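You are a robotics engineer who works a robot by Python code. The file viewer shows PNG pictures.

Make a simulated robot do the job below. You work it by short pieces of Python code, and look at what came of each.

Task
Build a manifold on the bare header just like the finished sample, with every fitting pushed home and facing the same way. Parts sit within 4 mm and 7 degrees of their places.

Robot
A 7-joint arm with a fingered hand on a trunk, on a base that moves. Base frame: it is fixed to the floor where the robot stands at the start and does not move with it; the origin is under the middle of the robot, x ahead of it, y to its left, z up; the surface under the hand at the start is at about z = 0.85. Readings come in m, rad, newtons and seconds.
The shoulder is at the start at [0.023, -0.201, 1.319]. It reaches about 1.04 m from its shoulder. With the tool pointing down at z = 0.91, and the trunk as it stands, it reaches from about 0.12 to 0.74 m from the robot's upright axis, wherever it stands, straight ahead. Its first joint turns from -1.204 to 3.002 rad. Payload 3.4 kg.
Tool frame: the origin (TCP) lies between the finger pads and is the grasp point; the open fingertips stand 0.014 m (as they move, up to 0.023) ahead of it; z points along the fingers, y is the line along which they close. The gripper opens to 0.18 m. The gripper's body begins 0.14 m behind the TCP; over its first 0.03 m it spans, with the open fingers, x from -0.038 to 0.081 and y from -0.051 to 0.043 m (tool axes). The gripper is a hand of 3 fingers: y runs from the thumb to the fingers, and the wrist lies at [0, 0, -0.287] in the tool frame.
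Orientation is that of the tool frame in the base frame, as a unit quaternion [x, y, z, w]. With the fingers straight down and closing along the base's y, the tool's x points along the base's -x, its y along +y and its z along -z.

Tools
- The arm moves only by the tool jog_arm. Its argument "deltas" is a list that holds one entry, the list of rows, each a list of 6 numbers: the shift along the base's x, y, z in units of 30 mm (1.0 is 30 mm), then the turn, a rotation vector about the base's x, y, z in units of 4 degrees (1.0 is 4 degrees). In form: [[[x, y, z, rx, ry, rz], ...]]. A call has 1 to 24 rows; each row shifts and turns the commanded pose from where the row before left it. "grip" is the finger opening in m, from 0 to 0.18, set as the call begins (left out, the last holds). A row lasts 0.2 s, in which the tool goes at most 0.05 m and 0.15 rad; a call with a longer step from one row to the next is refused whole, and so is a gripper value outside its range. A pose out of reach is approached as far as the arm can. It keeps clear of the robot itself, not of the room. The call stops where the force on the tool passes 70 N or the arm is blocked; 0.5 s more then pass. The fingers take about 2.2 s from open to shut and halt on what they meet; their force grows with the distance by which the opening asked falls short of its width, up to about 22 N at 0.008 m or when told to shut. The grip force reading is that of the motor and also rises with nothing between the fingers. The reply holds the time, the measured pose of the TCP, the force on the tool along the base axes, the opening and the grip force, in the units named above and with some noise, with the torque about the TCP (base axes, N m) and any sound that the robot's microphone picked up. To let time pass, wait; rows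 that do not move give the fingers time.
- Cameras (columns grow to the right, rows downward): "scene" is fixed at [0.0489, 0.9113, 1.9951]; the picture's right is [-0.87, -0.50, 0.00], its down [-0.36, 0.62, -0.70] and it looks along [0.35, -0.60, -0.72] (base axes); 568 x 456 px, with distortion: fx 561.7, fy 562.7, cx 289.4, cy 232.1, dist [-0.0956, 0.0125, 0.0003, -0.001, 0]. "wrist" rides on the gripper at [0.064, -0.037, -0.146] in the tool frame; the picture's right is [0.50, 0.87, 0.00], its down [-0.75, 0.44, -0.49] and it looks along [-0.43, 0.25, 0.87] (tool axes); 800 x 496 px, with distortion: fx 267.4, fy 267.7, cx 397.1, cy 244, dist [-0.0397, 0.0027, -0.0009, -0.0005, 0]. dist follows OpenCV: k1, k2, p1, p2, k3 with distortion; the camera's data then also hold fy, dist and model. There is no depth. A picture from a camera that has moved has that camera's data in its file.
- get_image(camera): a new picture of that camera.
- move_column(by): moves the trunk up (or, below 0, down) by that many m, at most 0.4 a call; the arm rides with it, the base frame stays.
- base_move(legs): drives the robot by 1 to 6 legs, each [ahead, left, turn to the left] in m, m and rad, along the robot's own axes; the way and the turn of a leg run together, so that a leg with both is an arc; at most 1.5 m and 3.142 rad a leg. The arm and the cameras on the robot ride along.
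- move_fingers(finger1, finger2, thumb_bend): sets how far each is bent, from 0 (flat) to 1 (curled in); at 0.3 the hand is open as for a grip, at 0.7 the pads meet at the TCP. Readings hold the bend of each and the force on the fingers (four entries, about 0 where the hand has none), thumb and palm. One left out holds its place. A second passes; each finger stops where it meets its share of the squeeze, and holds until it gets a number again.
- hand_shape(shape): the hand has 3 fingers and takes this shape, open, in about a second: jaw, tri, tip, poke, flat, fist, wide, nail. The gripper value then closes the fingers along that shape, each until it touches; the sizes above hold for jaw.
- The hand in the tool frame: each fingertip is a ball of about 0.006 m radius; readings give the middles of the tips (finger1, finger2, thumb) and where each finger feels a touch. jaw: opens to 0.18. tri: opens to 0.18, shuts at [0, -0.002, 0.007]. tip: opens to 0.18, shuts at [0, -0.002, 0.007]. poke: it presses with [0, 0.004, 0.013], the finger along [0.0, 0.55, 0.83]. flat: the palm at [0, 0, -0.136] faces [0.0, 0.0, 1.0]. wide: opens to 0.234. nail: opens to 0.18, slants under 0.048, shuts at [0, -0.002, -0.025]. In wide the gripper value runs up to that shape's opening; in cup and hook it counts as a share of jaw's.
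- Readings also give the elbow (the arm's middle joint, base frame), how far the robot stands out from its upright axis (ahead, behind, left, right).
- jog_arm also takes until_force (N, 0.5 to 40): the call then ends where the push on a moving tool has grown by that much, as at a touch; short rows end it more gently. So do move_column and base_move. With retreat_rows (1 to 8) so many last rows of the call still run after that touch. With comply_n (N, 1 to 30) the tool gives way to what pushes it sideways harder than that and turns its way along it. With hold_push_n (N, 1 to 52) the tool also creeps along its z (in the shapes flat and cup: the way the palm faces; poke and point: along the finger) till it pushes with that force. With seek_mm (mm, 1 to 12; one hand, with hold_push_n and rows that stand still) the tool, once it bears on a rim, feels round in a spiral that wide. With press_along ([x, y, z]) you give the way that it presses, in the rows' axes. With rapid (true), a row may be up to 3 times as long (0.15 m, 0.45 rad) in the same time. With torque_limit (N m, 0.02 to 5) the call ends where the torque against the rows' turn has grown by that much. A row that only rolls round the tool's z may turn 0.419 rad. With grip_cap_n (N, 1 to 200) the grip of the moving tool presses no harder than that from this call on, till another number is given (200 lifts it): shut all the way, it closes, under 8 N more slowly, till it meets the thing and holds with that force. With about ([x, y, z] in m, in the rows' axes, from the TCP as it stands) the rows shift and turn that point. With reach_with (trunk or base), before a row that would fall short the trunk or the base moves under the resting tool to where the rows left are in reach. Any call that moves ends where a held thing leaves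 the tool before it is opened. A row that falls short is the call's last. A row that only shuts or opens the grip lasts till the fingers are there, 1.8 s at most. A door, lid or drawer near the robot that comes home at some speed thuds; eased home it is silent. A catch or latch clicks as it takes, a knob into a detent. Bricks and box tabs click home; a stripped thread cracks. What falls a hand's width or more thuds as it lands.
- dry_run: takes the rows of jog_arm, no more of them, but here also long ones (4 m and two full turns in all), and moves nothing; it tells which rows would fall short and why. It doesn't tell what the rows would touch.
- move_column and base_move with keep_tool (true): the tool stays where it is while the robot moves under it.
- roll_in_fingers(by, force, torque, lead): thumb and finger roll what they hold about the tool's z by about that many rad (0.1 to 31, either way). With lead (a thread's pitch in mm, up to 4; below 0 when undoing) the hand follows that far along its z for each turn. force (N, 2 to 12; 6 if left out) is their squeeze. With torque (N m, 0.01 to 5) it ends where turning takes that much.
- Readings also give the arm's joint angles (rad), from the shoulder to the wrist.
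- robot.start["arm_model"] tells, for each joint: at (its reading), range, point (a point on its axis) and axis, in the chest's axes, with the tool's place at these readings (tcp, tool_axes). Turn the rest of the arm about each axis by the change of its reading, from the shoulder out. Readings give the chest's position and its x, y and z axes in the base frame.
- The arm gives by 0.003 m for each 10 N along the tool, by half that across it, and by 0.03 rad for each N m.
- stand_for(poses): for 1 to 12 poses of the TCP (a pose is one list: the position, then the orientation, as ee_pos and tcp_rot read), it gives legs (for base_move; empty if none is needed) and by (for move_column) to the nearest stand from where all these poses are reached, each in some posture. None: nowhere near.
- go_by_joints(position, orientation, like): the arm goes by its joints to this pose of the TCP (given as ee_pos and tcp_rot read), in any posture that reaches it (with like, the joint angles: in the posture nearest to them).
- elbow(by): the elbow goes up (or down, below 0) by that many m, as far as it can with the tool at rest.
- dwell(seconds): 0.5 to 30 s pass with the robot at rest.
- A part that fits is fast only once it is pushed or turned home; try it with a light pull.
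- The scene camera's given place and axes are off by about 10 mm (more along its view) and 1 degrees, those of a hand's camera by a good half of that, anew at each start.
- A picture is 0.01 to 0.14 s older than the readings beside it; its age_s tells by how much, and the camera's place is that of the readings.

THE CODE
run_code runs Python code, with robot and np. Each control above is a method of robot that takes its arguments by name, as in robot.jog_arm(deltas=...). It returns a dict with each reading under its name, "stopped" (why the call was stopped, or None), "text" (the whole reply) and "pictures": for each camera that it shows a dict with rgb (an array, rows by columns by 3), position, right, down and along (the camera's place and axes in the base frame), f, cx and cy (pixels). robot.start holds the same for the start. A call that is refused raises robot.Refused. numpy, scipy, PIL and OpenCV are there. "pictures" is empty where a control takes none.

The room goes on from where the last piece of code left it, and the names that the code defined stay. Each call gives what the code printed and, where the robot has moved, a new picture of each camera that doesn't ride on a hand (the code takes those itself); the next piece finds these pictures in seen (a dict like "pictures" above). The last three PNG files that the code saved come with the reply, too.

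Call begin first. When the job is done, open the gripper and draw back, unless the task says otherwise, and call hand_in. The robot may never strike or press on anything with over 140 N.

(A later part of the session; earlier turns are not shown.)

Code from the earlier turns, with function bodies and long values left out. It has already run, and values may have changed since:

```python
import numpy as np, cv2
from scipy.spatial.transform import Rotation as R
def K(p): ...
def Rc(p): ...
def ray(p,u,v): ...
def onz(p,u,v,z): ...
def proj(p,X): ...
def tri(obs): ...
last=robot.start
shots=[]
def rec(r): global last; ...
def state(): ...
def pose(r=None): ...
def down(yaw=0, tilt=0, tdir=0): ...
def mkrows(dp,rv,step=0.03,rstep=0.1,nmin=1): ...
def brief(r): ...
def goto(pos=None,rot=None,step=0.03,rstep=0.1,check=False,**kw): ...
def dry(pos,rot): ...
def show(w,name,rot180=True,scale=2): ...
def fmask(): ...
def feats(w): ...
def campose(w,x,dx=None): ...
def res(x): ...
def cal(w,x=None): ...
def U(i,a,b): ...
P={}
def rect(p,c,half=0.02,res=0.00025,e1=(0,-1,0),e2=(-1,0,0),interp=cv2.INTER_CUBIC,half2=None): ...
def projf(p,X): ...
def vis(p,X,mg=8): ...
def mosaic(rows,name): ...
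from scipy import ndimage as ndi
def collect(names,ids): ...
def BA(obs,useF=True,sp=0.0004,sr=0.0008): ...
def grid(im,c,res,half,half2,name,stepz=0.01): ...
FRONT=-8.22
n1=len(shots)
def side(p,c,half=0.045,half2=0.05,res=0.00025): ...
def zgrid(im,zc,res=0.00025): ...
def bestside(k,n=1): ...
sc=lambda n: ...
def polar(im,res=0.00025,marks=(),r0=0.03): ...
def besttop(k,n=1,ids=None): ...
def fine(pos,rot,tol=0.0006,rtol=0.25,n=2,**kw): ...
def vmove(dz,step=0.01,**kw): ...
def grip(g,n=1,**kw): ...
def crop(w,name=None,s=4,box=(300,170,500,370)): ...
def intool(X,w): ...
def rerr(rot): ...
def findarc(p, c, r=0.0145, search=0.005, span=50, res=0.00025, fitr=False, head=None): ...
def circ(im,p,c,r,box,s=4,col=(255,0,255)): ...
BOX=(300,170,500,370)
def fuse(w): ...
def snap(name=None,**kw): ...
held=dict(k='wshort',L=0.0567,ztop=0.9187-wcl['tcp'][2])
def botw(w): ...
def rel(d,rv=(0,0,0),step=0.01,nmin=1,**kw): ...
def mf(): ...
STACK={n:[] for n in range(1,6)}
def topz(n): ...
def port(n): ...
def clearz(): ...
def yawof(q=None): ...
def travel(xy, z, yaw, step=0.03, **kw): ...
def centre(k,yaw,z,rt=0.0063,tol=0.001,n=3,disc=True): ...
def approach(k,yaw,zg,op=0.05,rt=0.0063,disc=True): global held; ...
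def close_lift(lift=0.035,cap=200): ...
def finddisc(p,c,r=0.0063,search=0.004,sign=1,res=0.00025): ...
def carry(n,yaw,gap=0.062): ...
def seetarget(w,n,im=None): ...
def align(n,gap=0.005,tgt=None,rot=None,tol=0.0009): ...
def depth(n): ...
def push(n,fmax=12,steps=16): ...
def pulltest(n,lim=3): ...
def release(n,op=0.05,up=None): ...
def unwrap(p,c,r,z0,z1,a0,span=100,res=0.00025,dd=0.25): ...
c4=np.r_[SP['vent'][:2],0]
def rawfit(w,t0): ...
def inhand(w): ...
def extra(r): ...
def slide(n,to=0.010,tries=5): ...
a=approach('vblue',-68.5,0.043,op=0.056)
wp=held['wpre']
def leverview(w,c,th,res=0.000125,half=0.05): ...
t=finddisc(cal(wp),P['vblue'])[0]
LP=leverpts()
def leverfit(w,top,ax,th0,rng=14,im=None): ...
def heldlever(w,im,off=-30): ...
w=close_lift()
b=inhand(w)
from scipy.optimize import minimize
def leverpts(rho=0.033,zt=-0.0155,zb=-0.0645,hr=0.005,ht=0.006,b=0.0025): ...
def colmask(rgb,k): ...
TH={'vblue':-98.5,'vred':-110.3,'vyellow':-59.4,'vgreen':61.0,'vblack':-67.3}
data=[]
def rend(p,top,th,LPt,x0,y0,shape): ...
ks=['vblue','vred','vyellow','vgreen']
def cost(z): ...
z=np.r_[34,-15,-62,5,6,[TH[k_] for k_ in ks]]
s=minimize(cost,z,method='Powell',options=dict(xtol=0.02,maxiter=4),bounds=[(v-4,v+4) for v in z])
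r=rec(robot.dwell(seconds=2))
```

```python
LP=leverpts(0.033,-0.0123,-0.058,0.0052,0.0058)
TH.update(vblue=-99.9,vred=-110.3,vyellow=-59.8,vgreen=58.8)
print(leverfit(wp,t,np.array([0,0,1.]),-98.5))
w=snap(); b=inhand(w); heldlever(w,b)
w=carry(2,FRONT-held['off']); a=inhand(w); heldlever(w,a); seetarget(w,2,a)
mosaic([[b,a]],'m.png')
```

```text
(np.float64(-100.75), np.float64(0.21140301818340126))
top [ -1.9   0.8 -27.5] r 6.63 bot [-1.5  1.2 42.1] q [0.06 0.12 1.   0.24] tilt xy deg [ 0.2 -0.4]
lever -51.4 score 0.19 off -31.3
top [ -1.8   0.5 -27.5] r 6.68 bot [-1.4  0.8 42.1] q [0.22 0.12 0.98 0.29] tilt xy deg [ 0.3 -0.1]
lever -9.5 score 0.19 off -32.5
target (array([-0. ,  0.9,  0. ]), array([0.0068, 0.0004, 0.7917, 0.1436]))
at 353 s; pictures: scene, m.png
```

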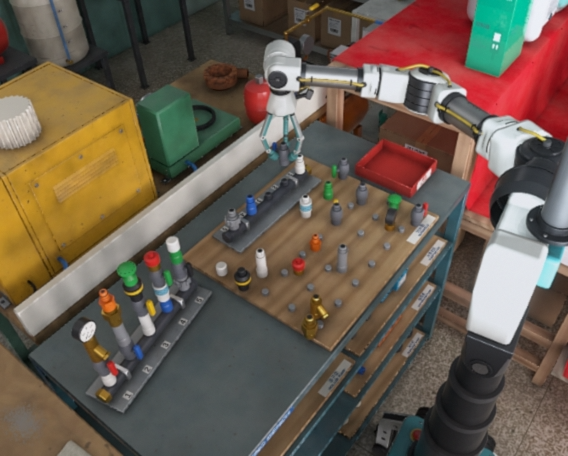

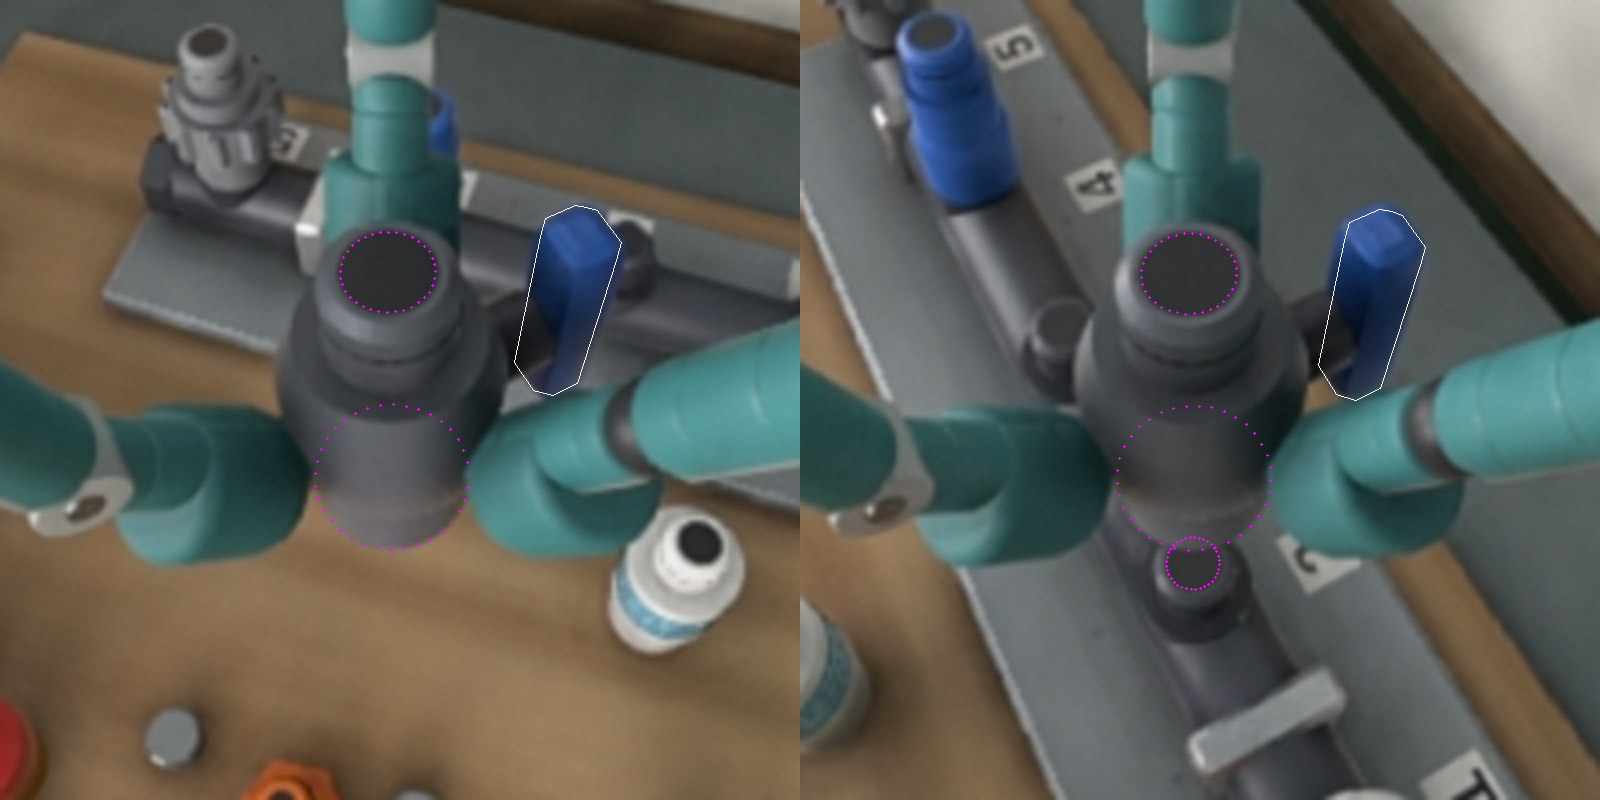

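```python
def finish(n,lever=False,op=0.056,tgt=None):
    w=align(n,tgt=tgt)
    ok=slide(n)
    w=snap(); a=crop(w)
    if not ok: print('NOT IN'); mosaic([[a]],'m.png'); return None
    if lever:
        bb=held['b'].copy(); a=inhand(w); held['b']=bb
        q=R.from_quat(w['quat']); tw=w['tcp']+q.apply(held['t']); ax=tw-np.r_[port(n)[:2],tw[2]-held['L']]; held['ax']=ax/np.linalg.norm(ax)
        th=heldlever(w,a)+0.8
        if abs(th-FRONT)>6: print('LEVER OFF'); mosaic([[a]],'m.png'); return None
        if abs(th-FRONT)>1.5: rel([0,0,0],[0,0,np.radians(FRONT-th)],nmin=3); w=snap(); print('turned',FRONT-th)
    h=push(n)
    if not h: print('NO SNAP'); mosaic([[a,crop(snap())]],'m.png'); return None
    if not pulltest(n): print('PULL FAILED'); mosaic([[a,crop(snap())]],'m.png'); return None
    b,w=release(n,op=op); c=crop(w); f=seetarget(w,n,c)
    if lever: print('lever final',leverfit(w,f[0],np.array([0,0,1.]),FRONT,im=c))
    mosaic([[a,c]],'m.png'); return w
w=finish(2,lever=True)
```

```text
align err [-0.7  0.4  0.5]
slide depth 5.4 F [-0.08  0.96 -1.08] T [0.01, 0.01, -0.01] True {}
slide depth 5.5 F [ 0.56  0.64 -0.08] T [0.04, 0.04, 0.02] True {}
slide depth 6.6 F [-0.53  0.2   1.82] T [-0.02, 0.03, 0.04] True {}
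slide depth 6.9 F [-1.16  0.    2.41] T [0.01, 0.05, 0.03] True {}
slide depth 7.9 F [0.27 0.11 4.56] T [0.01, -0.01, -0.01] False {}
top [ -2.4   0.6 -27.5] r 6.72 bot [-1.8  0.9 42.1] q [0.07 0.07 1.   0.45] tilt xy deg [ 0.5 -0.1]
lever -10.1 score 0.19 off -33.2
  push 9.1 [0.27 0.79 3.97] 
  push 9.6 [ 0.8  -0.27  4.21] 
  push 10.7 [ 1.17 -0.05  6.28] 
  push 10.8 [ 0.56 -0.11  8.05] 
  push 12.0 [ 0.01 -0.2  10.22] 
  push 12.3 [-0.34  0.22 11.46] 
  push 12.5 [-0.24  0.37 13.77] 
NO SNAP
at 384 s; pictures: scene, m.png
```

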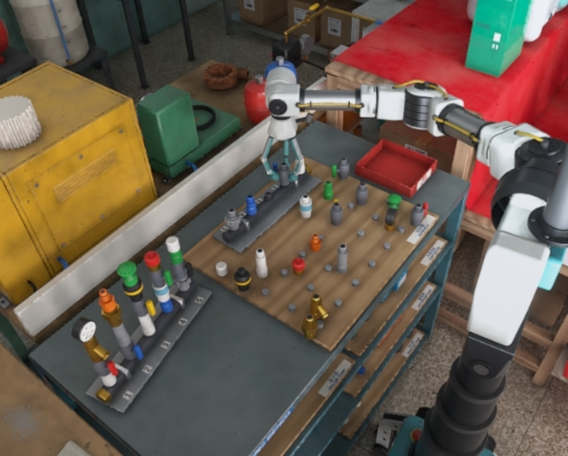

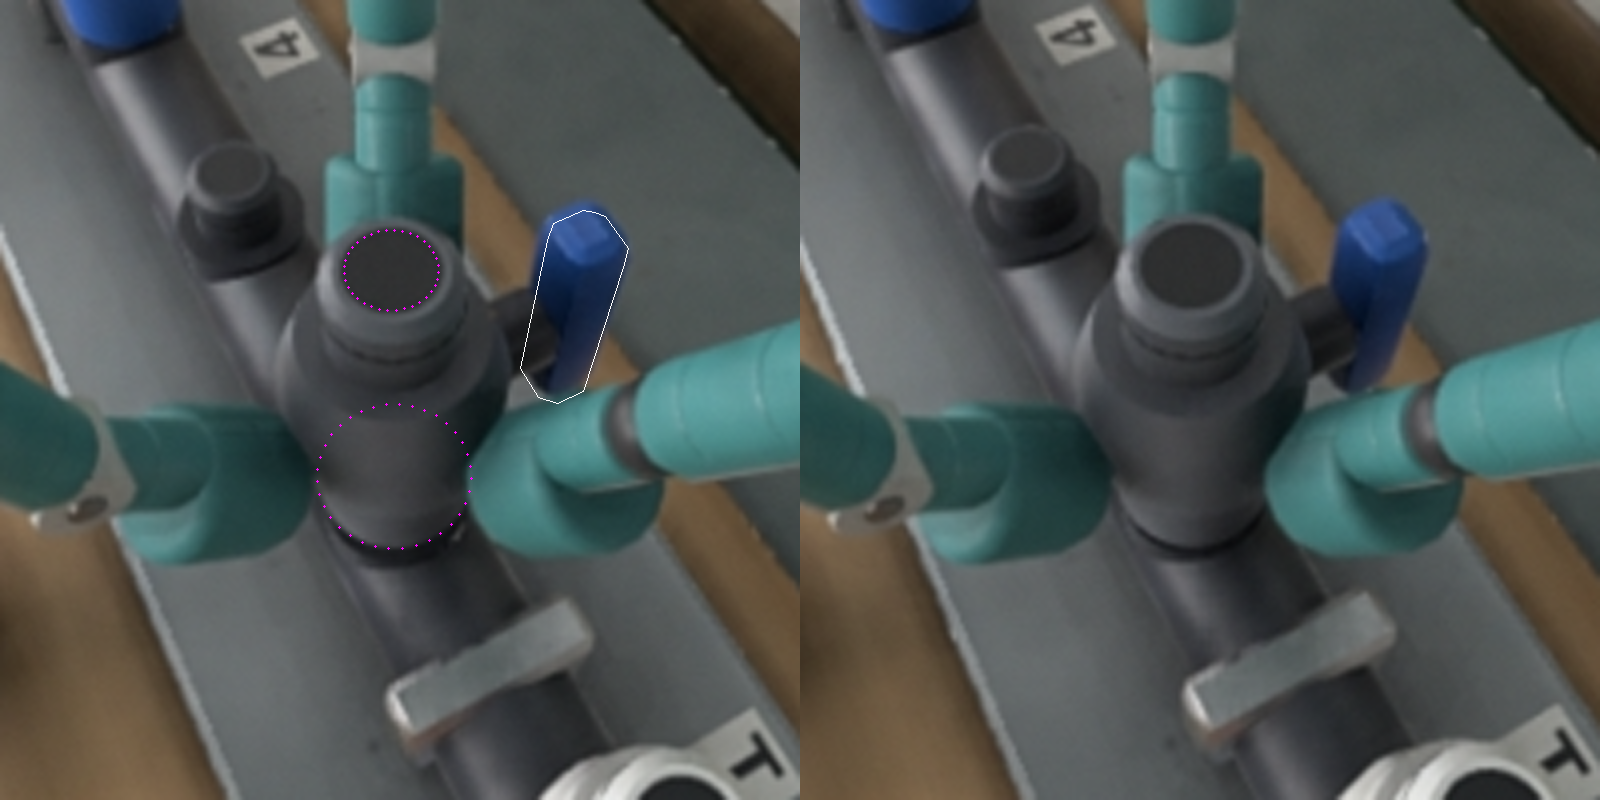

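```python
print(state()['text'])
def gapinfo(n):
    w=snap(); p=cal(w); q=R.from_quat(w['quat'])
    return w
h=[]
for i in range(10):
    r=rel([0,0,-0.0015]); e=extra(r); f=mf(); e.update(extra(last))
    if e: h.append(e)
    print('  push',round(depth(2),1),f,last['ft_torque'],last['gripper_force'],e or '')
    if r['stopped'] or f[2]>28 or h: break
mosaic([[crop(snap())]],'m.png')
```

```text
t: 384.5
ee_pos: [0.7451, -0.1788, 0.9502]
tcp_rot: [-0.199, 0.98, 0.0, 0.002]
wrist_force: [-0.5, 0.7, 13.3]
mean force: [-0.55, -0.16, 12.96]
ft_torque: [0.02, -0.06, 0.04]
opening: 0.0337
gripper_force: 22.0
shape: jaw
bend: [0.64, 0.63, 0.62]
finger forces: [19.0, 23.3, 0.0, 0.0, 23.3, 0.0]
fingertips: [[0.0167, 0.0102, 0.006], [-0.019, 0.0098, 0.0056], [-0.0005, -0.0201, 0.0064]]
touch: [[0.0131, 0.0085, 0.0061], [-0.0164, 0.0082, 0.0057], [0.0001, -0.0185, 0.0064]]
joint angles: [1.335, 0.67, -1.332, 1.166, 1.356, -1.567, -1.504]
elbow: [0.3788, -0.2503, 1.2462]
trunk travel left (down, up): [-0.422, 0.12]
robot x, y, heading: [0.0419, 0.1712, 0.001]
stands out: [0.749, 0.282, 0.25, 0.497]
chest position: [0.0498, 0.1644, 1.3157]
chest axes: [[0.9999, -0.0031, -0.0106], [0.0031, 1.0, 0.0034], [0.0106, -0.0035, 0.9999]]
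  push 13.1 [-0.36 -0.14 14.75] [0.0, -0.02, 0.0] 22.4 
  push 16.0 [-0.8   0.25 11.15] [0.01, 0.02, -0.03] 21.7 {'heard': 'snap'}
at 388 s; pictures: scene, m.png
```

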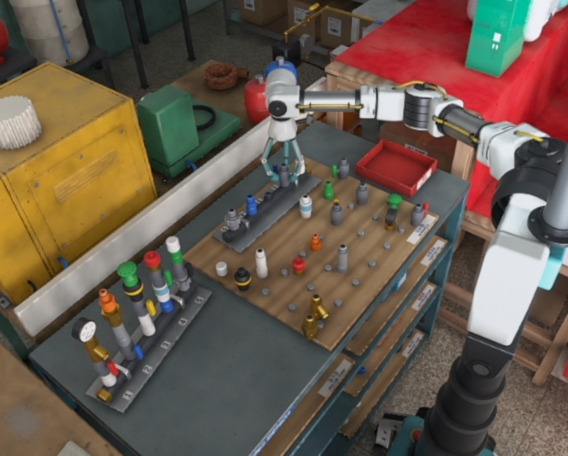

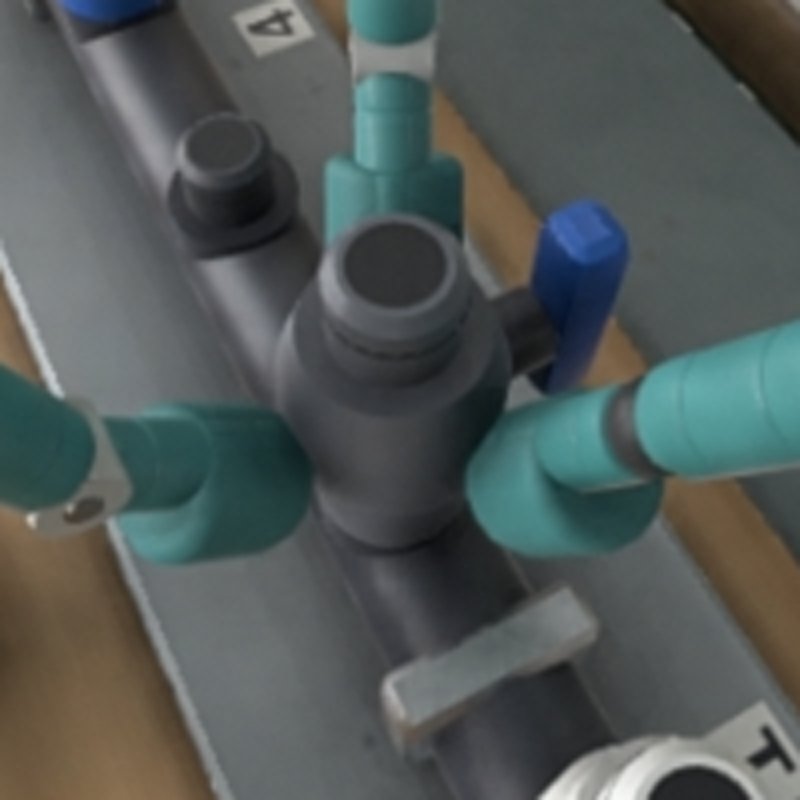

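```python
def push(n,fmax=28,steps=32):
    heard=[];log=[]
    for i in range(steps):
        r=rel([0,0,-0.0015]); e=extra(r); f=mf(); e.update(extra(last))
        if e: heard.append(e)
        log.append('%.1f:%.1f%s'%(depth(n),f[2],str(e) if e else ''))
        if np.hypot(*f[:2])>3.0: rel(np.r_[f[:2]*0.0003,0],nmin=2); log.append('side %s'%f[:2])
        if r['stopped'] or f[2]>fmax or (heard and f[2]>7): break
    print('push',' '.join(log))
    return heard
def slide(n,to=0.010,tries=5):
    for i in range(tries):
        f=mf()
        if np.hypot(*f[:2])>1.0:
            d=f[:2]*0.0005; d*=min(1,0.0015/np.linalg.norm(d)); rel(np.r_[d,0],nmin=2)
        r=rel([0,0,-max(0.0005,to-depth(n)/1000)],step=0.002,until_force=3.5); e=extra(r); f=mf()
        print('slide depth',round(depth(n),1),'F',f,'T',last['ft_torque'],bool(r['stopped']),e)
        if depth(n)>to*1000-2.5: return True
        if depth(n)>5.5 and np.hypot(*f[:2])<1.5 and f[2]>1: return True
        if f[2]>5: return False
    return False
rel([0,0,-0.0015]); print(mf())
if pulltest(2):
    b,w=release(2,op=0.056); c=crop(w); f=seetarget(w,2,c)
    print('lever final',leverfit(w,f[0],np.array([0,0,1.]),FRONT,im=c))
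    mosaic([[b,c]],'m.png')
```

```text
[-1.2  -0.16 13.06]
pull True [ 0.54  1.22 -3.16] depth 16.8 -> 14.9
released t=401.8 pos=[ 0.7446 -0.1797  1.016 ] F=[0.2, -0.7, -0.1] T=[-0.01, -0.03, -0.04] op=0.0565 gf=0.1 stop=None {} {}
target (array([ 0.7, -0.5,  0. ]), array([0.0067, 0.0002, 1.    , 0.2844]))
lever final (np.float64(-8.219999999999999), np.float64(0.2413066085583617))
at 402 s; pictures: scene, m.png
```

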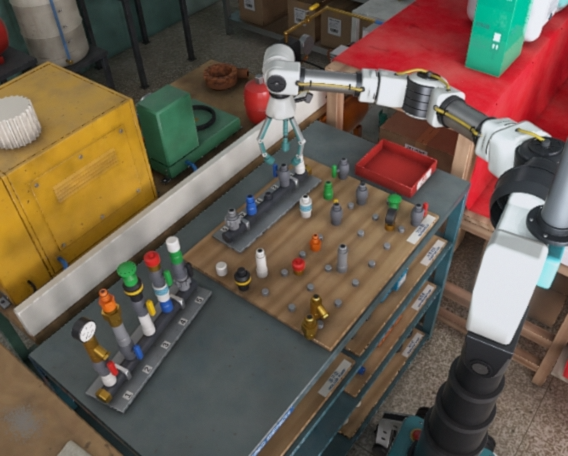

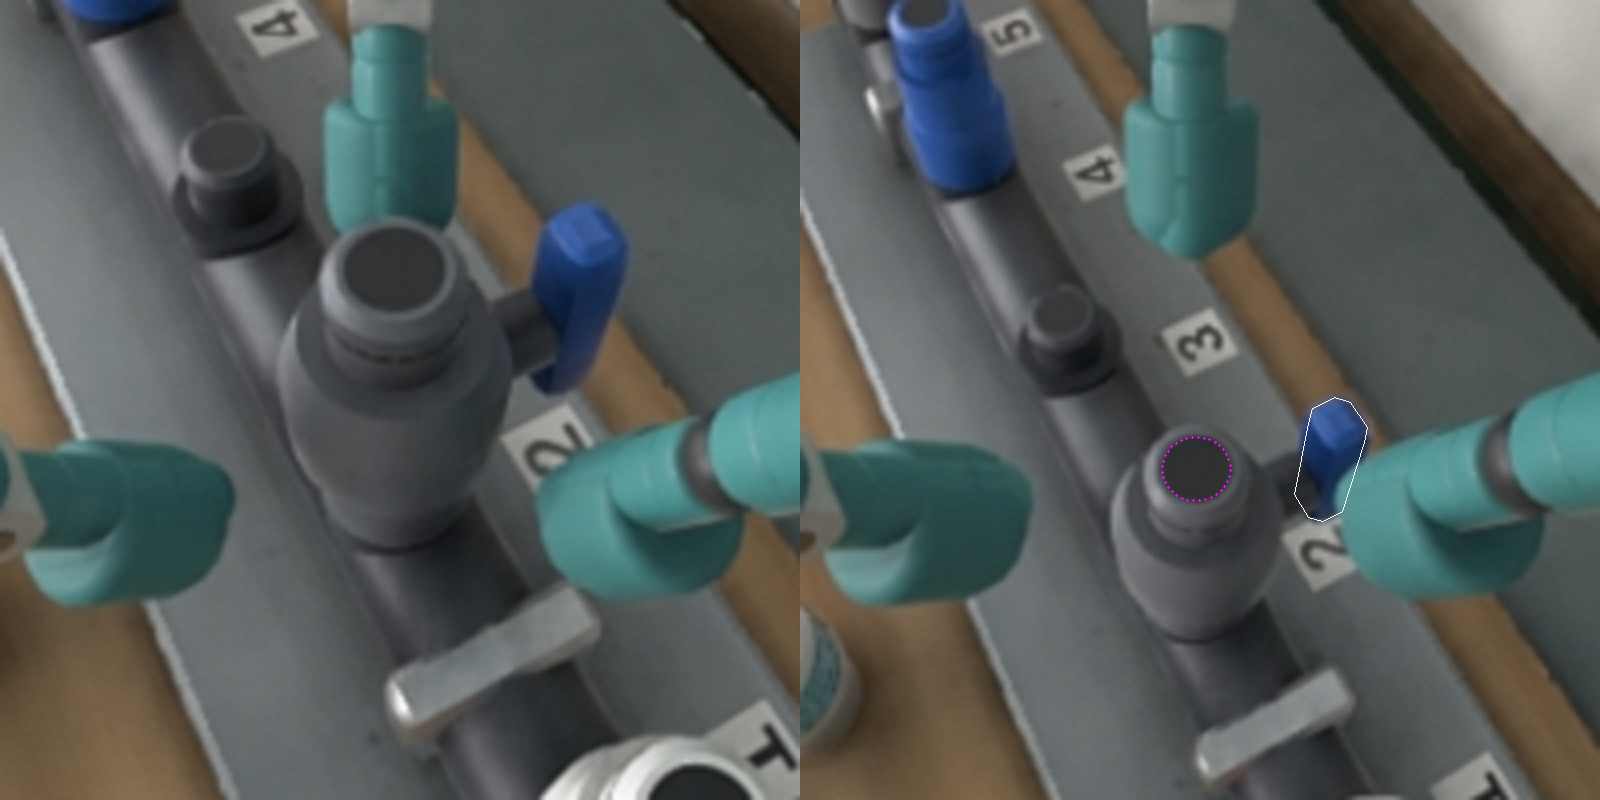

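```python
a=approach('wlong',-16,0.052,op=0.046)
w=close_lift(); held['span']=40
b=inhand(w)
w=carry(3,-38); c=inhand(w); seetarget(w,3,c)
mosaic([[b,c]],'m.png')
```

```text
centre err [0.9 1.2 0.5] [-0.4 -0.1  0.1]
 centre err [ 0.2 -0.2 -0.2] [-0.3 -0.1  0. ]
 centre err [-0.   0.   1.2] [0.  0.1 0. ]
closed t=414.4 pos=[0.6398 0.1203 0.9124] F=[-0.6, 0.3, 1.0] T=[0.0, 0.0, 0.01] op=0.023 gf=15.6 stop=None [13.4, 14.4, 0.0, 0.1, 14.5, 0.0] {}
lift t=416.3 pos=[0.6405 0.1213 0.9331] F=[0.2, -0.2, -0.5] T=[0.01, -0.01, 0.0] op=0.0229 gf=15.3 stop=None {}
t=417.7 pos=[0.6388 0.1223 0.9487] F=[-0.1, -0.4, 0.1] T=[0.01, 0.0, -0.02] op=0.022 gf=15.1 stop=None [13.0, 14.0, 0.0, 0.1, 14.5, 0.1] [-0.11, 0.44, -0.14] {}
bias [ 0.5059 -0.2452 -0.0007]
top [ -1.5   2.3 -37.7] r 6.49 bot [-0.5  1.1 50.8] q [0.08 0.05 1.   0.43] tilt xy deg [0.8 0.6]
top [ -1.6   1.8 -37.7] r 6.51 bot [-0.5  0.9 50.8] q [0.06 0.06 1.   0.56] tilt xy deg [1.  0.3]
target (array([-0.7,  0.1,  0. ]), array([0.0065, 0.0004, 0.9167, 0.2219]))
at 425 s; pictures: scene, m.png
```

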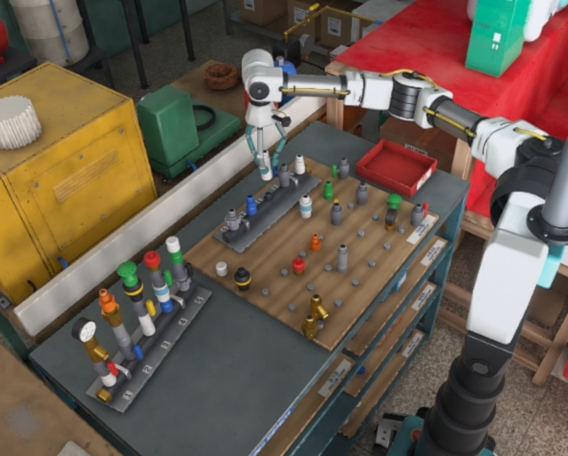

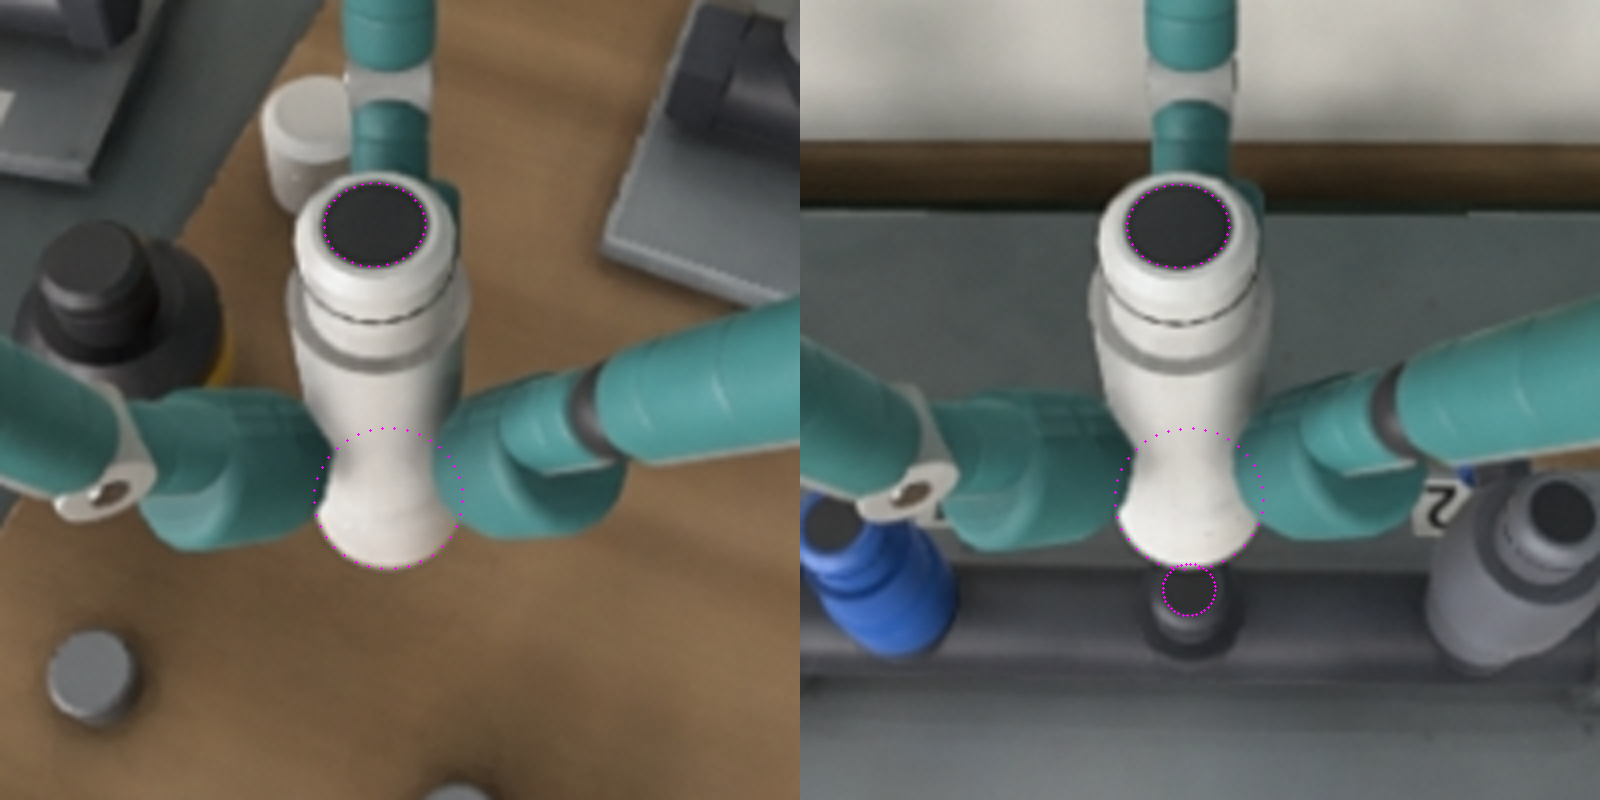

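```python
w=finish(3,op=0.046)
def survey(views,show_=()):
    n=len(shots)
    for i,(xy,yaw) in enumerate(views):
        z=clearz()+0.05
        if pose()[0][2]<z-0.003: vmove(z-pose()[0][2],step=0.015)
        travel(xy,z,yaw); snap(show_[i] if i<len(show_) else None)
    return list(range(n,len(shots)))
def tops(ids,ns=range(1,6)):
    out={}
    for n in ns:
        o=[]
        for i in ids:
            p=cal(shots[i]); d=port(n)-p['position']
            if -d[2]/np.linalg.norm(d)<0.5: continue
            f=finddisc(p,port(n),r=0.0064)
            if f and f[2]<0.00025 and f[3]>0.9 and 0.0058<f[1]<0.007: o.append((p,*projf(p,f[0])[0]))
        if len(o)>=2:
            X,e=tri(o); print(n,STACK[n][-1],len(o),'off mm',np.round((X-port(n))*1000,1),'res',np.abs(e).max()); out[n]=X
    return out
if w is not None:
    ids=survey([((0.72,0.0),-38),((0.70,-0.2),-38),((0.73,-0.2),52),((0.76,-0.05),52)],['a.png'])
    T1=tops(ids)
```

```text
align err [-1.1  0.6  0.6]
 align err [0.9 0.1 0.5]
slide depth 8.7 F [0.06 0.05 0.12] T [-0.04, -0.02, 0.01] False {}
push 11.2:-0.1 12.2:-0.1 14.1:0.2 15.6:1.4 15.9:3.0 15.9:4.5{'heard': 'snap'} 15.3:7.8
pull True [ 0.51 -0.82 -5.32] depth 15.3 -> 15.1
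released t=452.7 pos=[ 0.7543 -0.1054  1.0361] F=[0.7, -0.2, 0.4] T=[0.01, 0.01, -0.01] op=0.0476 gf=0.1 stop=None {} {}
target (array([ 1. , -0.6,  0. ]), array([0.0064, 0.0001, 1.    , 0.4405]))
1 wshort 3 off mm [-0.   0.2  0.3] res 0.7
2 vblue 2 off mm [ 0.4  0.6 -0.9] res 0.3
3 wlong 3 off mm [-0.5  0.5  1.7] res 0.7
4 bcoup 2 off mm [-0.4 -0.2  2.4] res 0.2
5 union 2 off mm [-1.4 -0.8  3. ] res 0.7
at 465 s; pictures: scene, m.png, a.png
```

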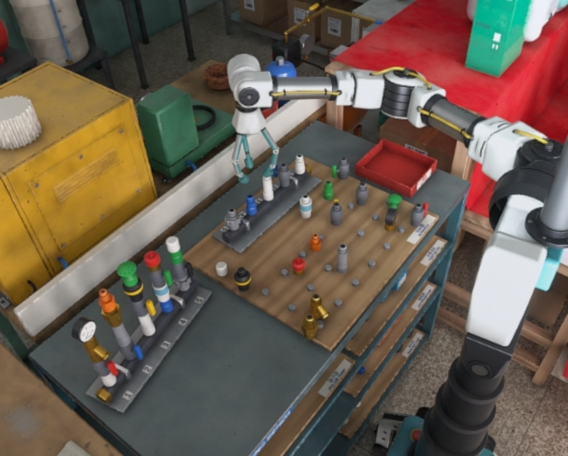

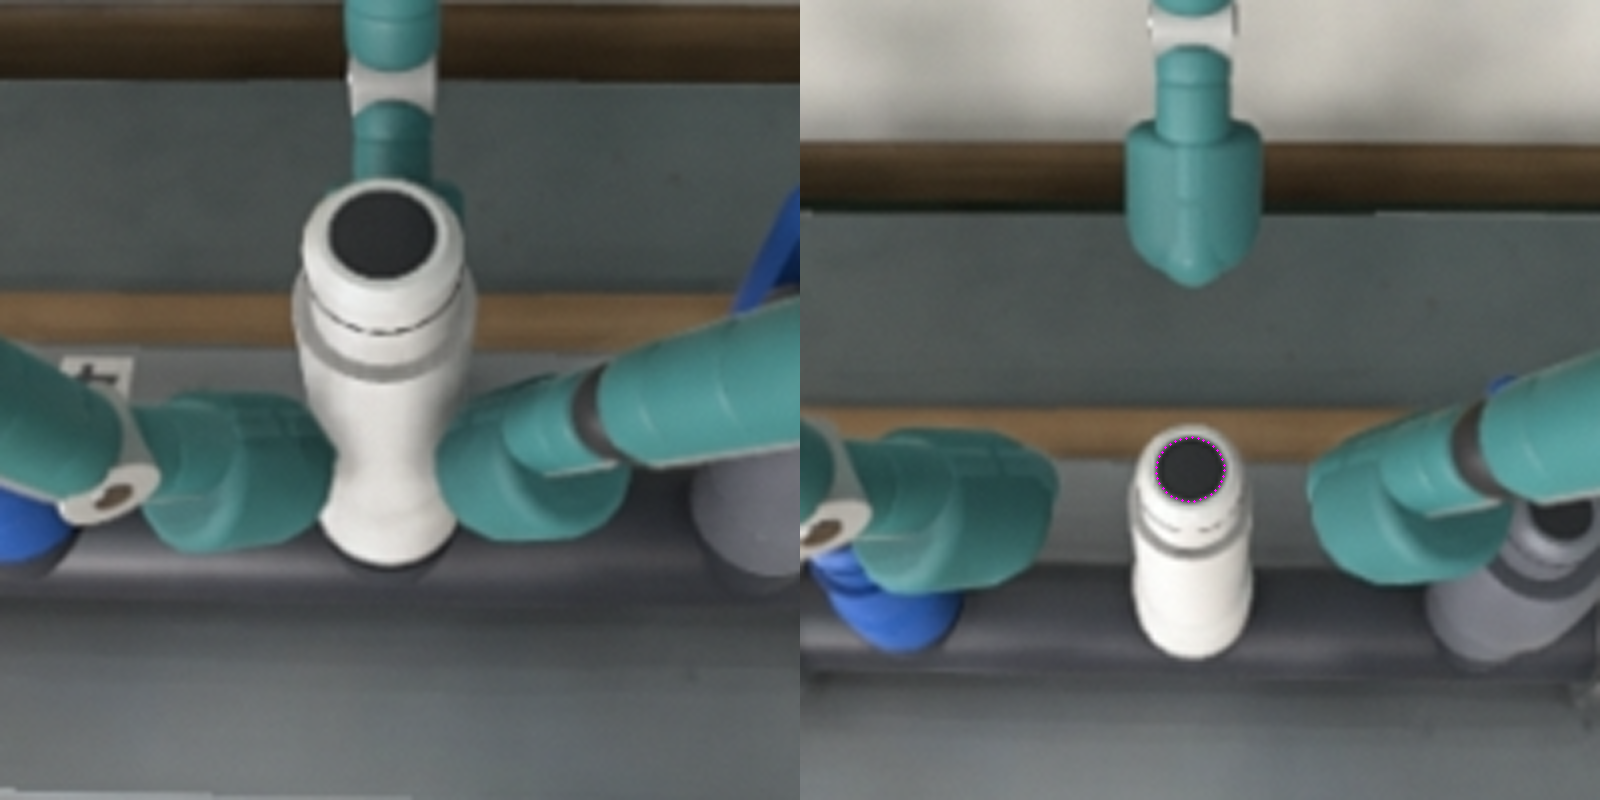

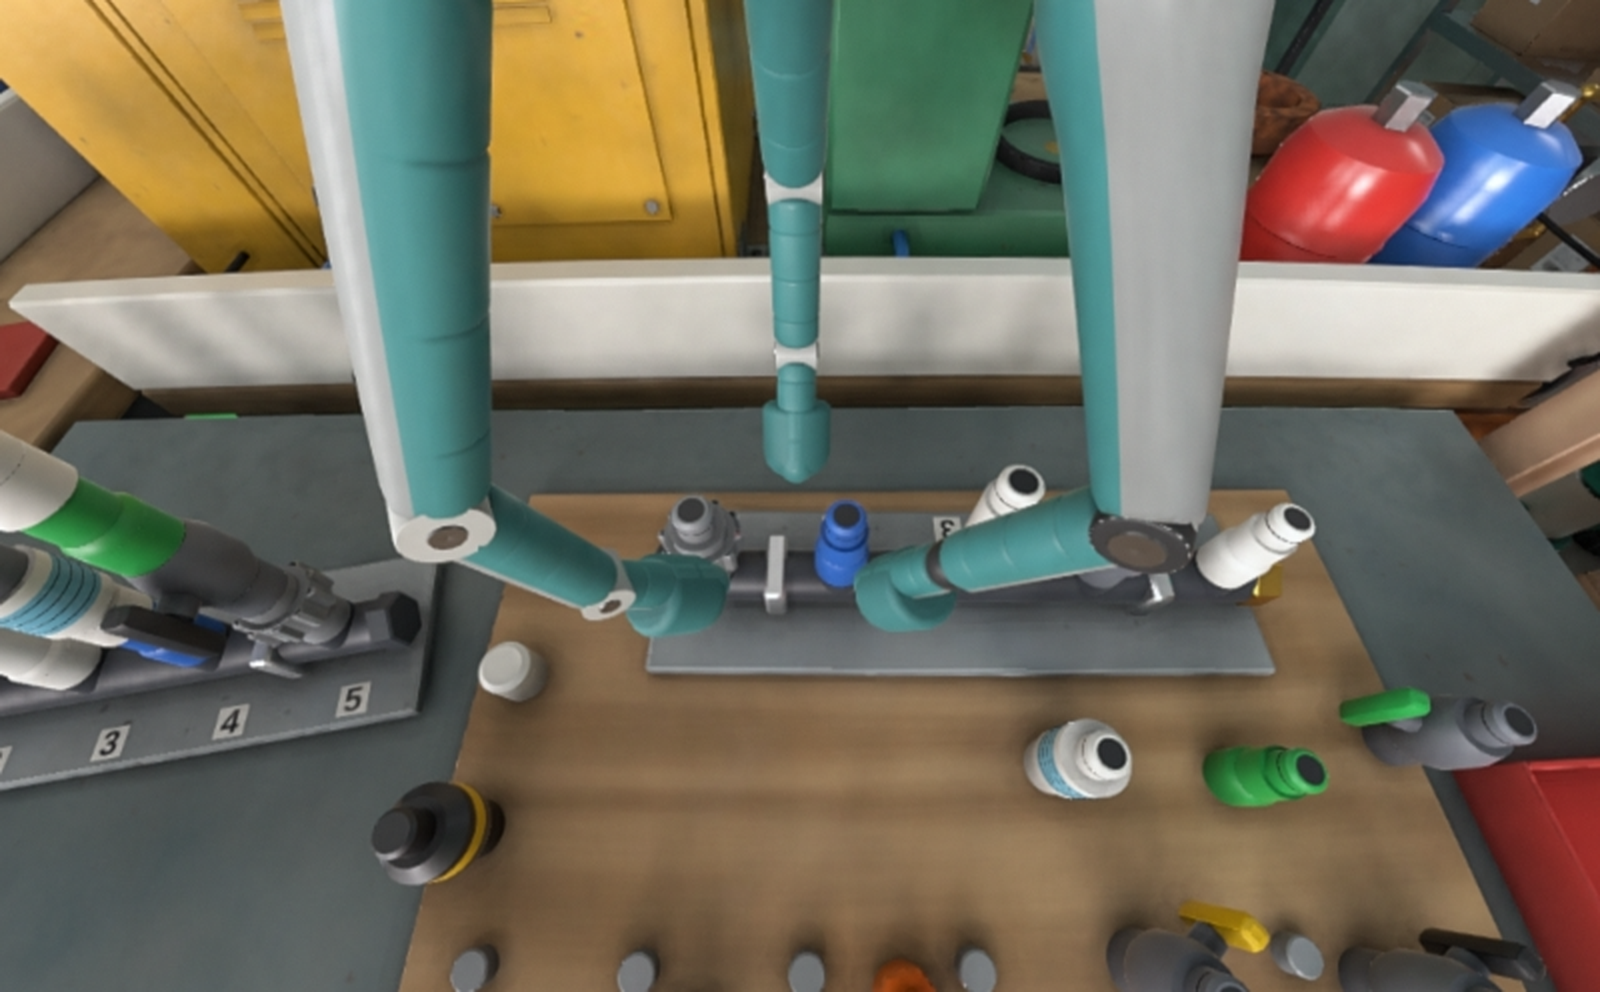

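```python
SP_=0.014
def getvalve(k,n):
    a=approach(k,TH[k]+30,0.043,op=0.056)
    wp=held['wpre']; t=finddisc(cal(wp),P[k])[0]; print('pre lever',leverfit(wp,t,np.array([0,0,1.]),TH[k],im=a))
    w=close_lift(); held['span']=35
    b=inhand(w); heldlever(w,b)
    w=carry(n,FRONT-held['off']-0.8); c=inhand(w); heldlever(w,c); f=seetarget(w,n,c)
    mosaic([[b,c]],'m.png'); return f
print(P['gauge'],dry([0.353,-0.249,1.04],down(-80)))
f=getvalve('vred',1)
```

```text
[ 0.4103 -0.1999  0.925 ] every row is in reach
fingertips at the last pose, as now bent (base frame): [[0.364, -0.221, 1.034], [0.372, -0.271, 1.034], [0.325, -0.254, 1.034]]
 centre err [-0.3 -0.3 -1.1] [ 0.2 -0.2  0.2]
 centre err [-0.7  0.3  1.5] [ 0.2 -0.1  0.2]
 centre err [ 0.4  0.  -0.1] [ 0.1 -0.2  0.3]
pre lever (np.float64(-111.05), np.float64(0.1820703236174208))
closed t=479.2 pos=[ 0.353  -0.2493  0.9053] F=[-1.0, -0.1, -1.2] T=[-0.01, -0.04, -0.01] op=0.0311 gf=15.7 stop=None [14.5, 14.2, 0.0, 0.0, 14.8, 0.1] {}
lift t=481.2 pos=[ 0.3538 -0.2494  0.9243] F=[-0.3, -0.7, -0.4] T=[-0.02, 0.0, -0.03] op=0.0315 gf=15.8 stop=None {}
t=482.6 pos=[ 0.3531 -0.2491  0.9395] F=[-0.4, 0.1, -0.4] T=[-0.02, -0.02, 0.03] op=0.032 gf=15.8 stop=None [14.0, 15.2, 0.0, 0.0, 15.7, 0.0] [-0.02, 0.28, -0.47] {}
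bias [ 0.5261 -0.4855  0.0005]
top [ -2.    2.3 -26.7] r 6.62 bot [-0.7  0.8 43.1] q [0.07 0.07 1.   0.26] tilt xy deg [ 1.5 -0.7]
lever -111.6 score 0.23 off -31.0
top [ -1.6   1.3 -26.7] r 6.76 bot [-1.1  1.  43.1] q [0.1  0.34 1.   0.33] tilt xy deg [0.4 0.7]
lever -9.0 score 0.21 off -31.0
target (array([-0.5, -0.3,  0. ]), array([0.0062, 0.0003, 0.8333, 0.294 ]))
at 490 s; pictures: scene, m.png
```

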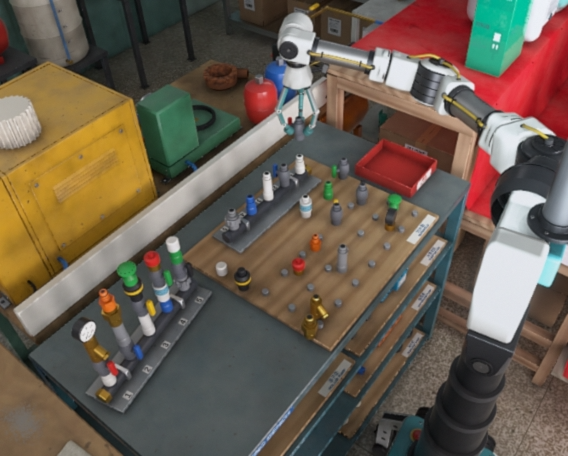

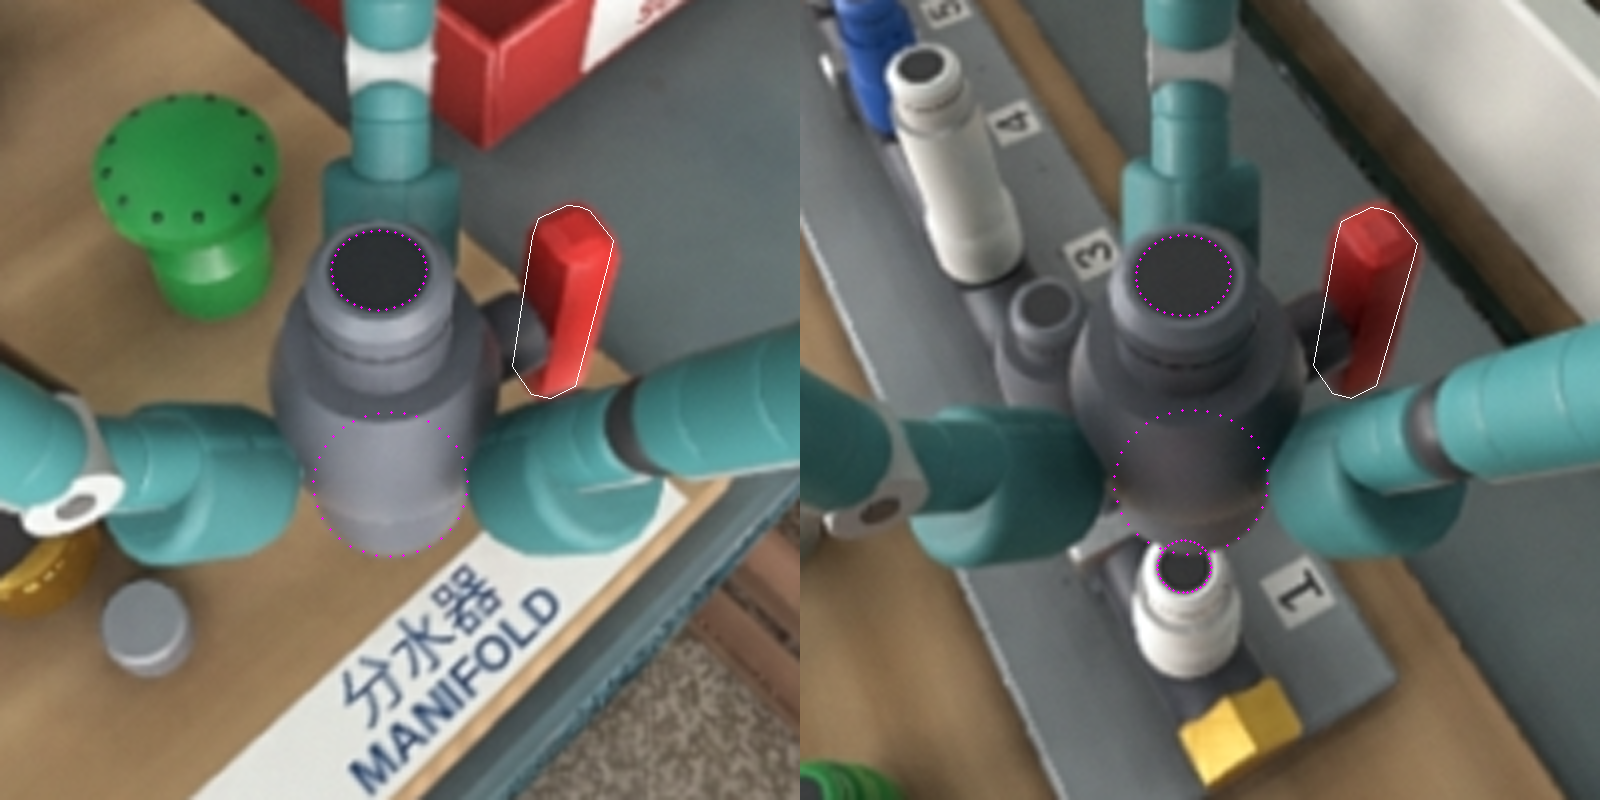

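```python
w=finish(1,lever=True)
if w is not None:
    a=approach('filter',-38,0.046,op=0.054)
    wp=held['wpre']
    rows=[[unwrap(cal(shots[i]),c4,0.0168,0.955,0.99,183.58,span=90,res=0.00012,dd=0.125)] for i in (4,n1+1)]
    rows+=[[unwrap(cal(w_),P['filter'],0.0168,0.883,0.918,a_,span=90,res=0.00012,dd=0.125)] for w_,a_ in ((wp,180),(shots[n1+6],180))]
    mosaic(rows,'b.png')
```

```text
align err [-1.  -0.7  0.9]
 align err [-0.6 -0.5  0.7]
slide depth 7.4 F [0.72 0.22 0.11] T [0.03, -0.01, 0.01] True {}
slide depth 7.8 F [ 0.22 -0.28  0.04] T [0.01, 0.01, 0.0] True {}
top [ -1.6   0.2 -26.7] r 6.8 bot [-1.4  0.7 43.1] q [0.15 0.34 1.   0.37] tilt xy deg [ 0.8 -0.5]
lever -10.4 score 0.2 off -32.8
push 8.1:2.7 8.5:4.4 12.2:3.8 12.5:4.3 12.8:5.5 13.3:6.8 12.4:8.3 13.1:10.3 14.7:11.5 15.1:13.5 15.0:15.2 18.3:12.5{'heard': 'snap'}
pull True [ 1.02  0.42 -4.88] depth 18.3 -> 17.6
released t=524.8 pos=[ 0.7337 -0.2531  1.0588] F=[-0.5, 0.4, -0.6] T=[-0.01, 0.03, 0.01] op=0.0562 gf=0.1 stop=None {} {}
target (array([0.3, 0.1, 0. ]), array([0.0066, 0.0002, 1.    , 0.2942]))
lever final (np.float64(-6.969999999999999), np.float64(0.20665471161526294))
 centre err [ 0.1 -0.4 -0.4] [-0.2 -0.3  0.4]
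 centre err [ 1.2  0.3 -2.4] [-0.1 -0.4  0.5]
 centre err [-0.2 -0.2  0. ] [-0.1 -0.  -0.1]
at 536 s; pictures: scene, m.png, b.png
```

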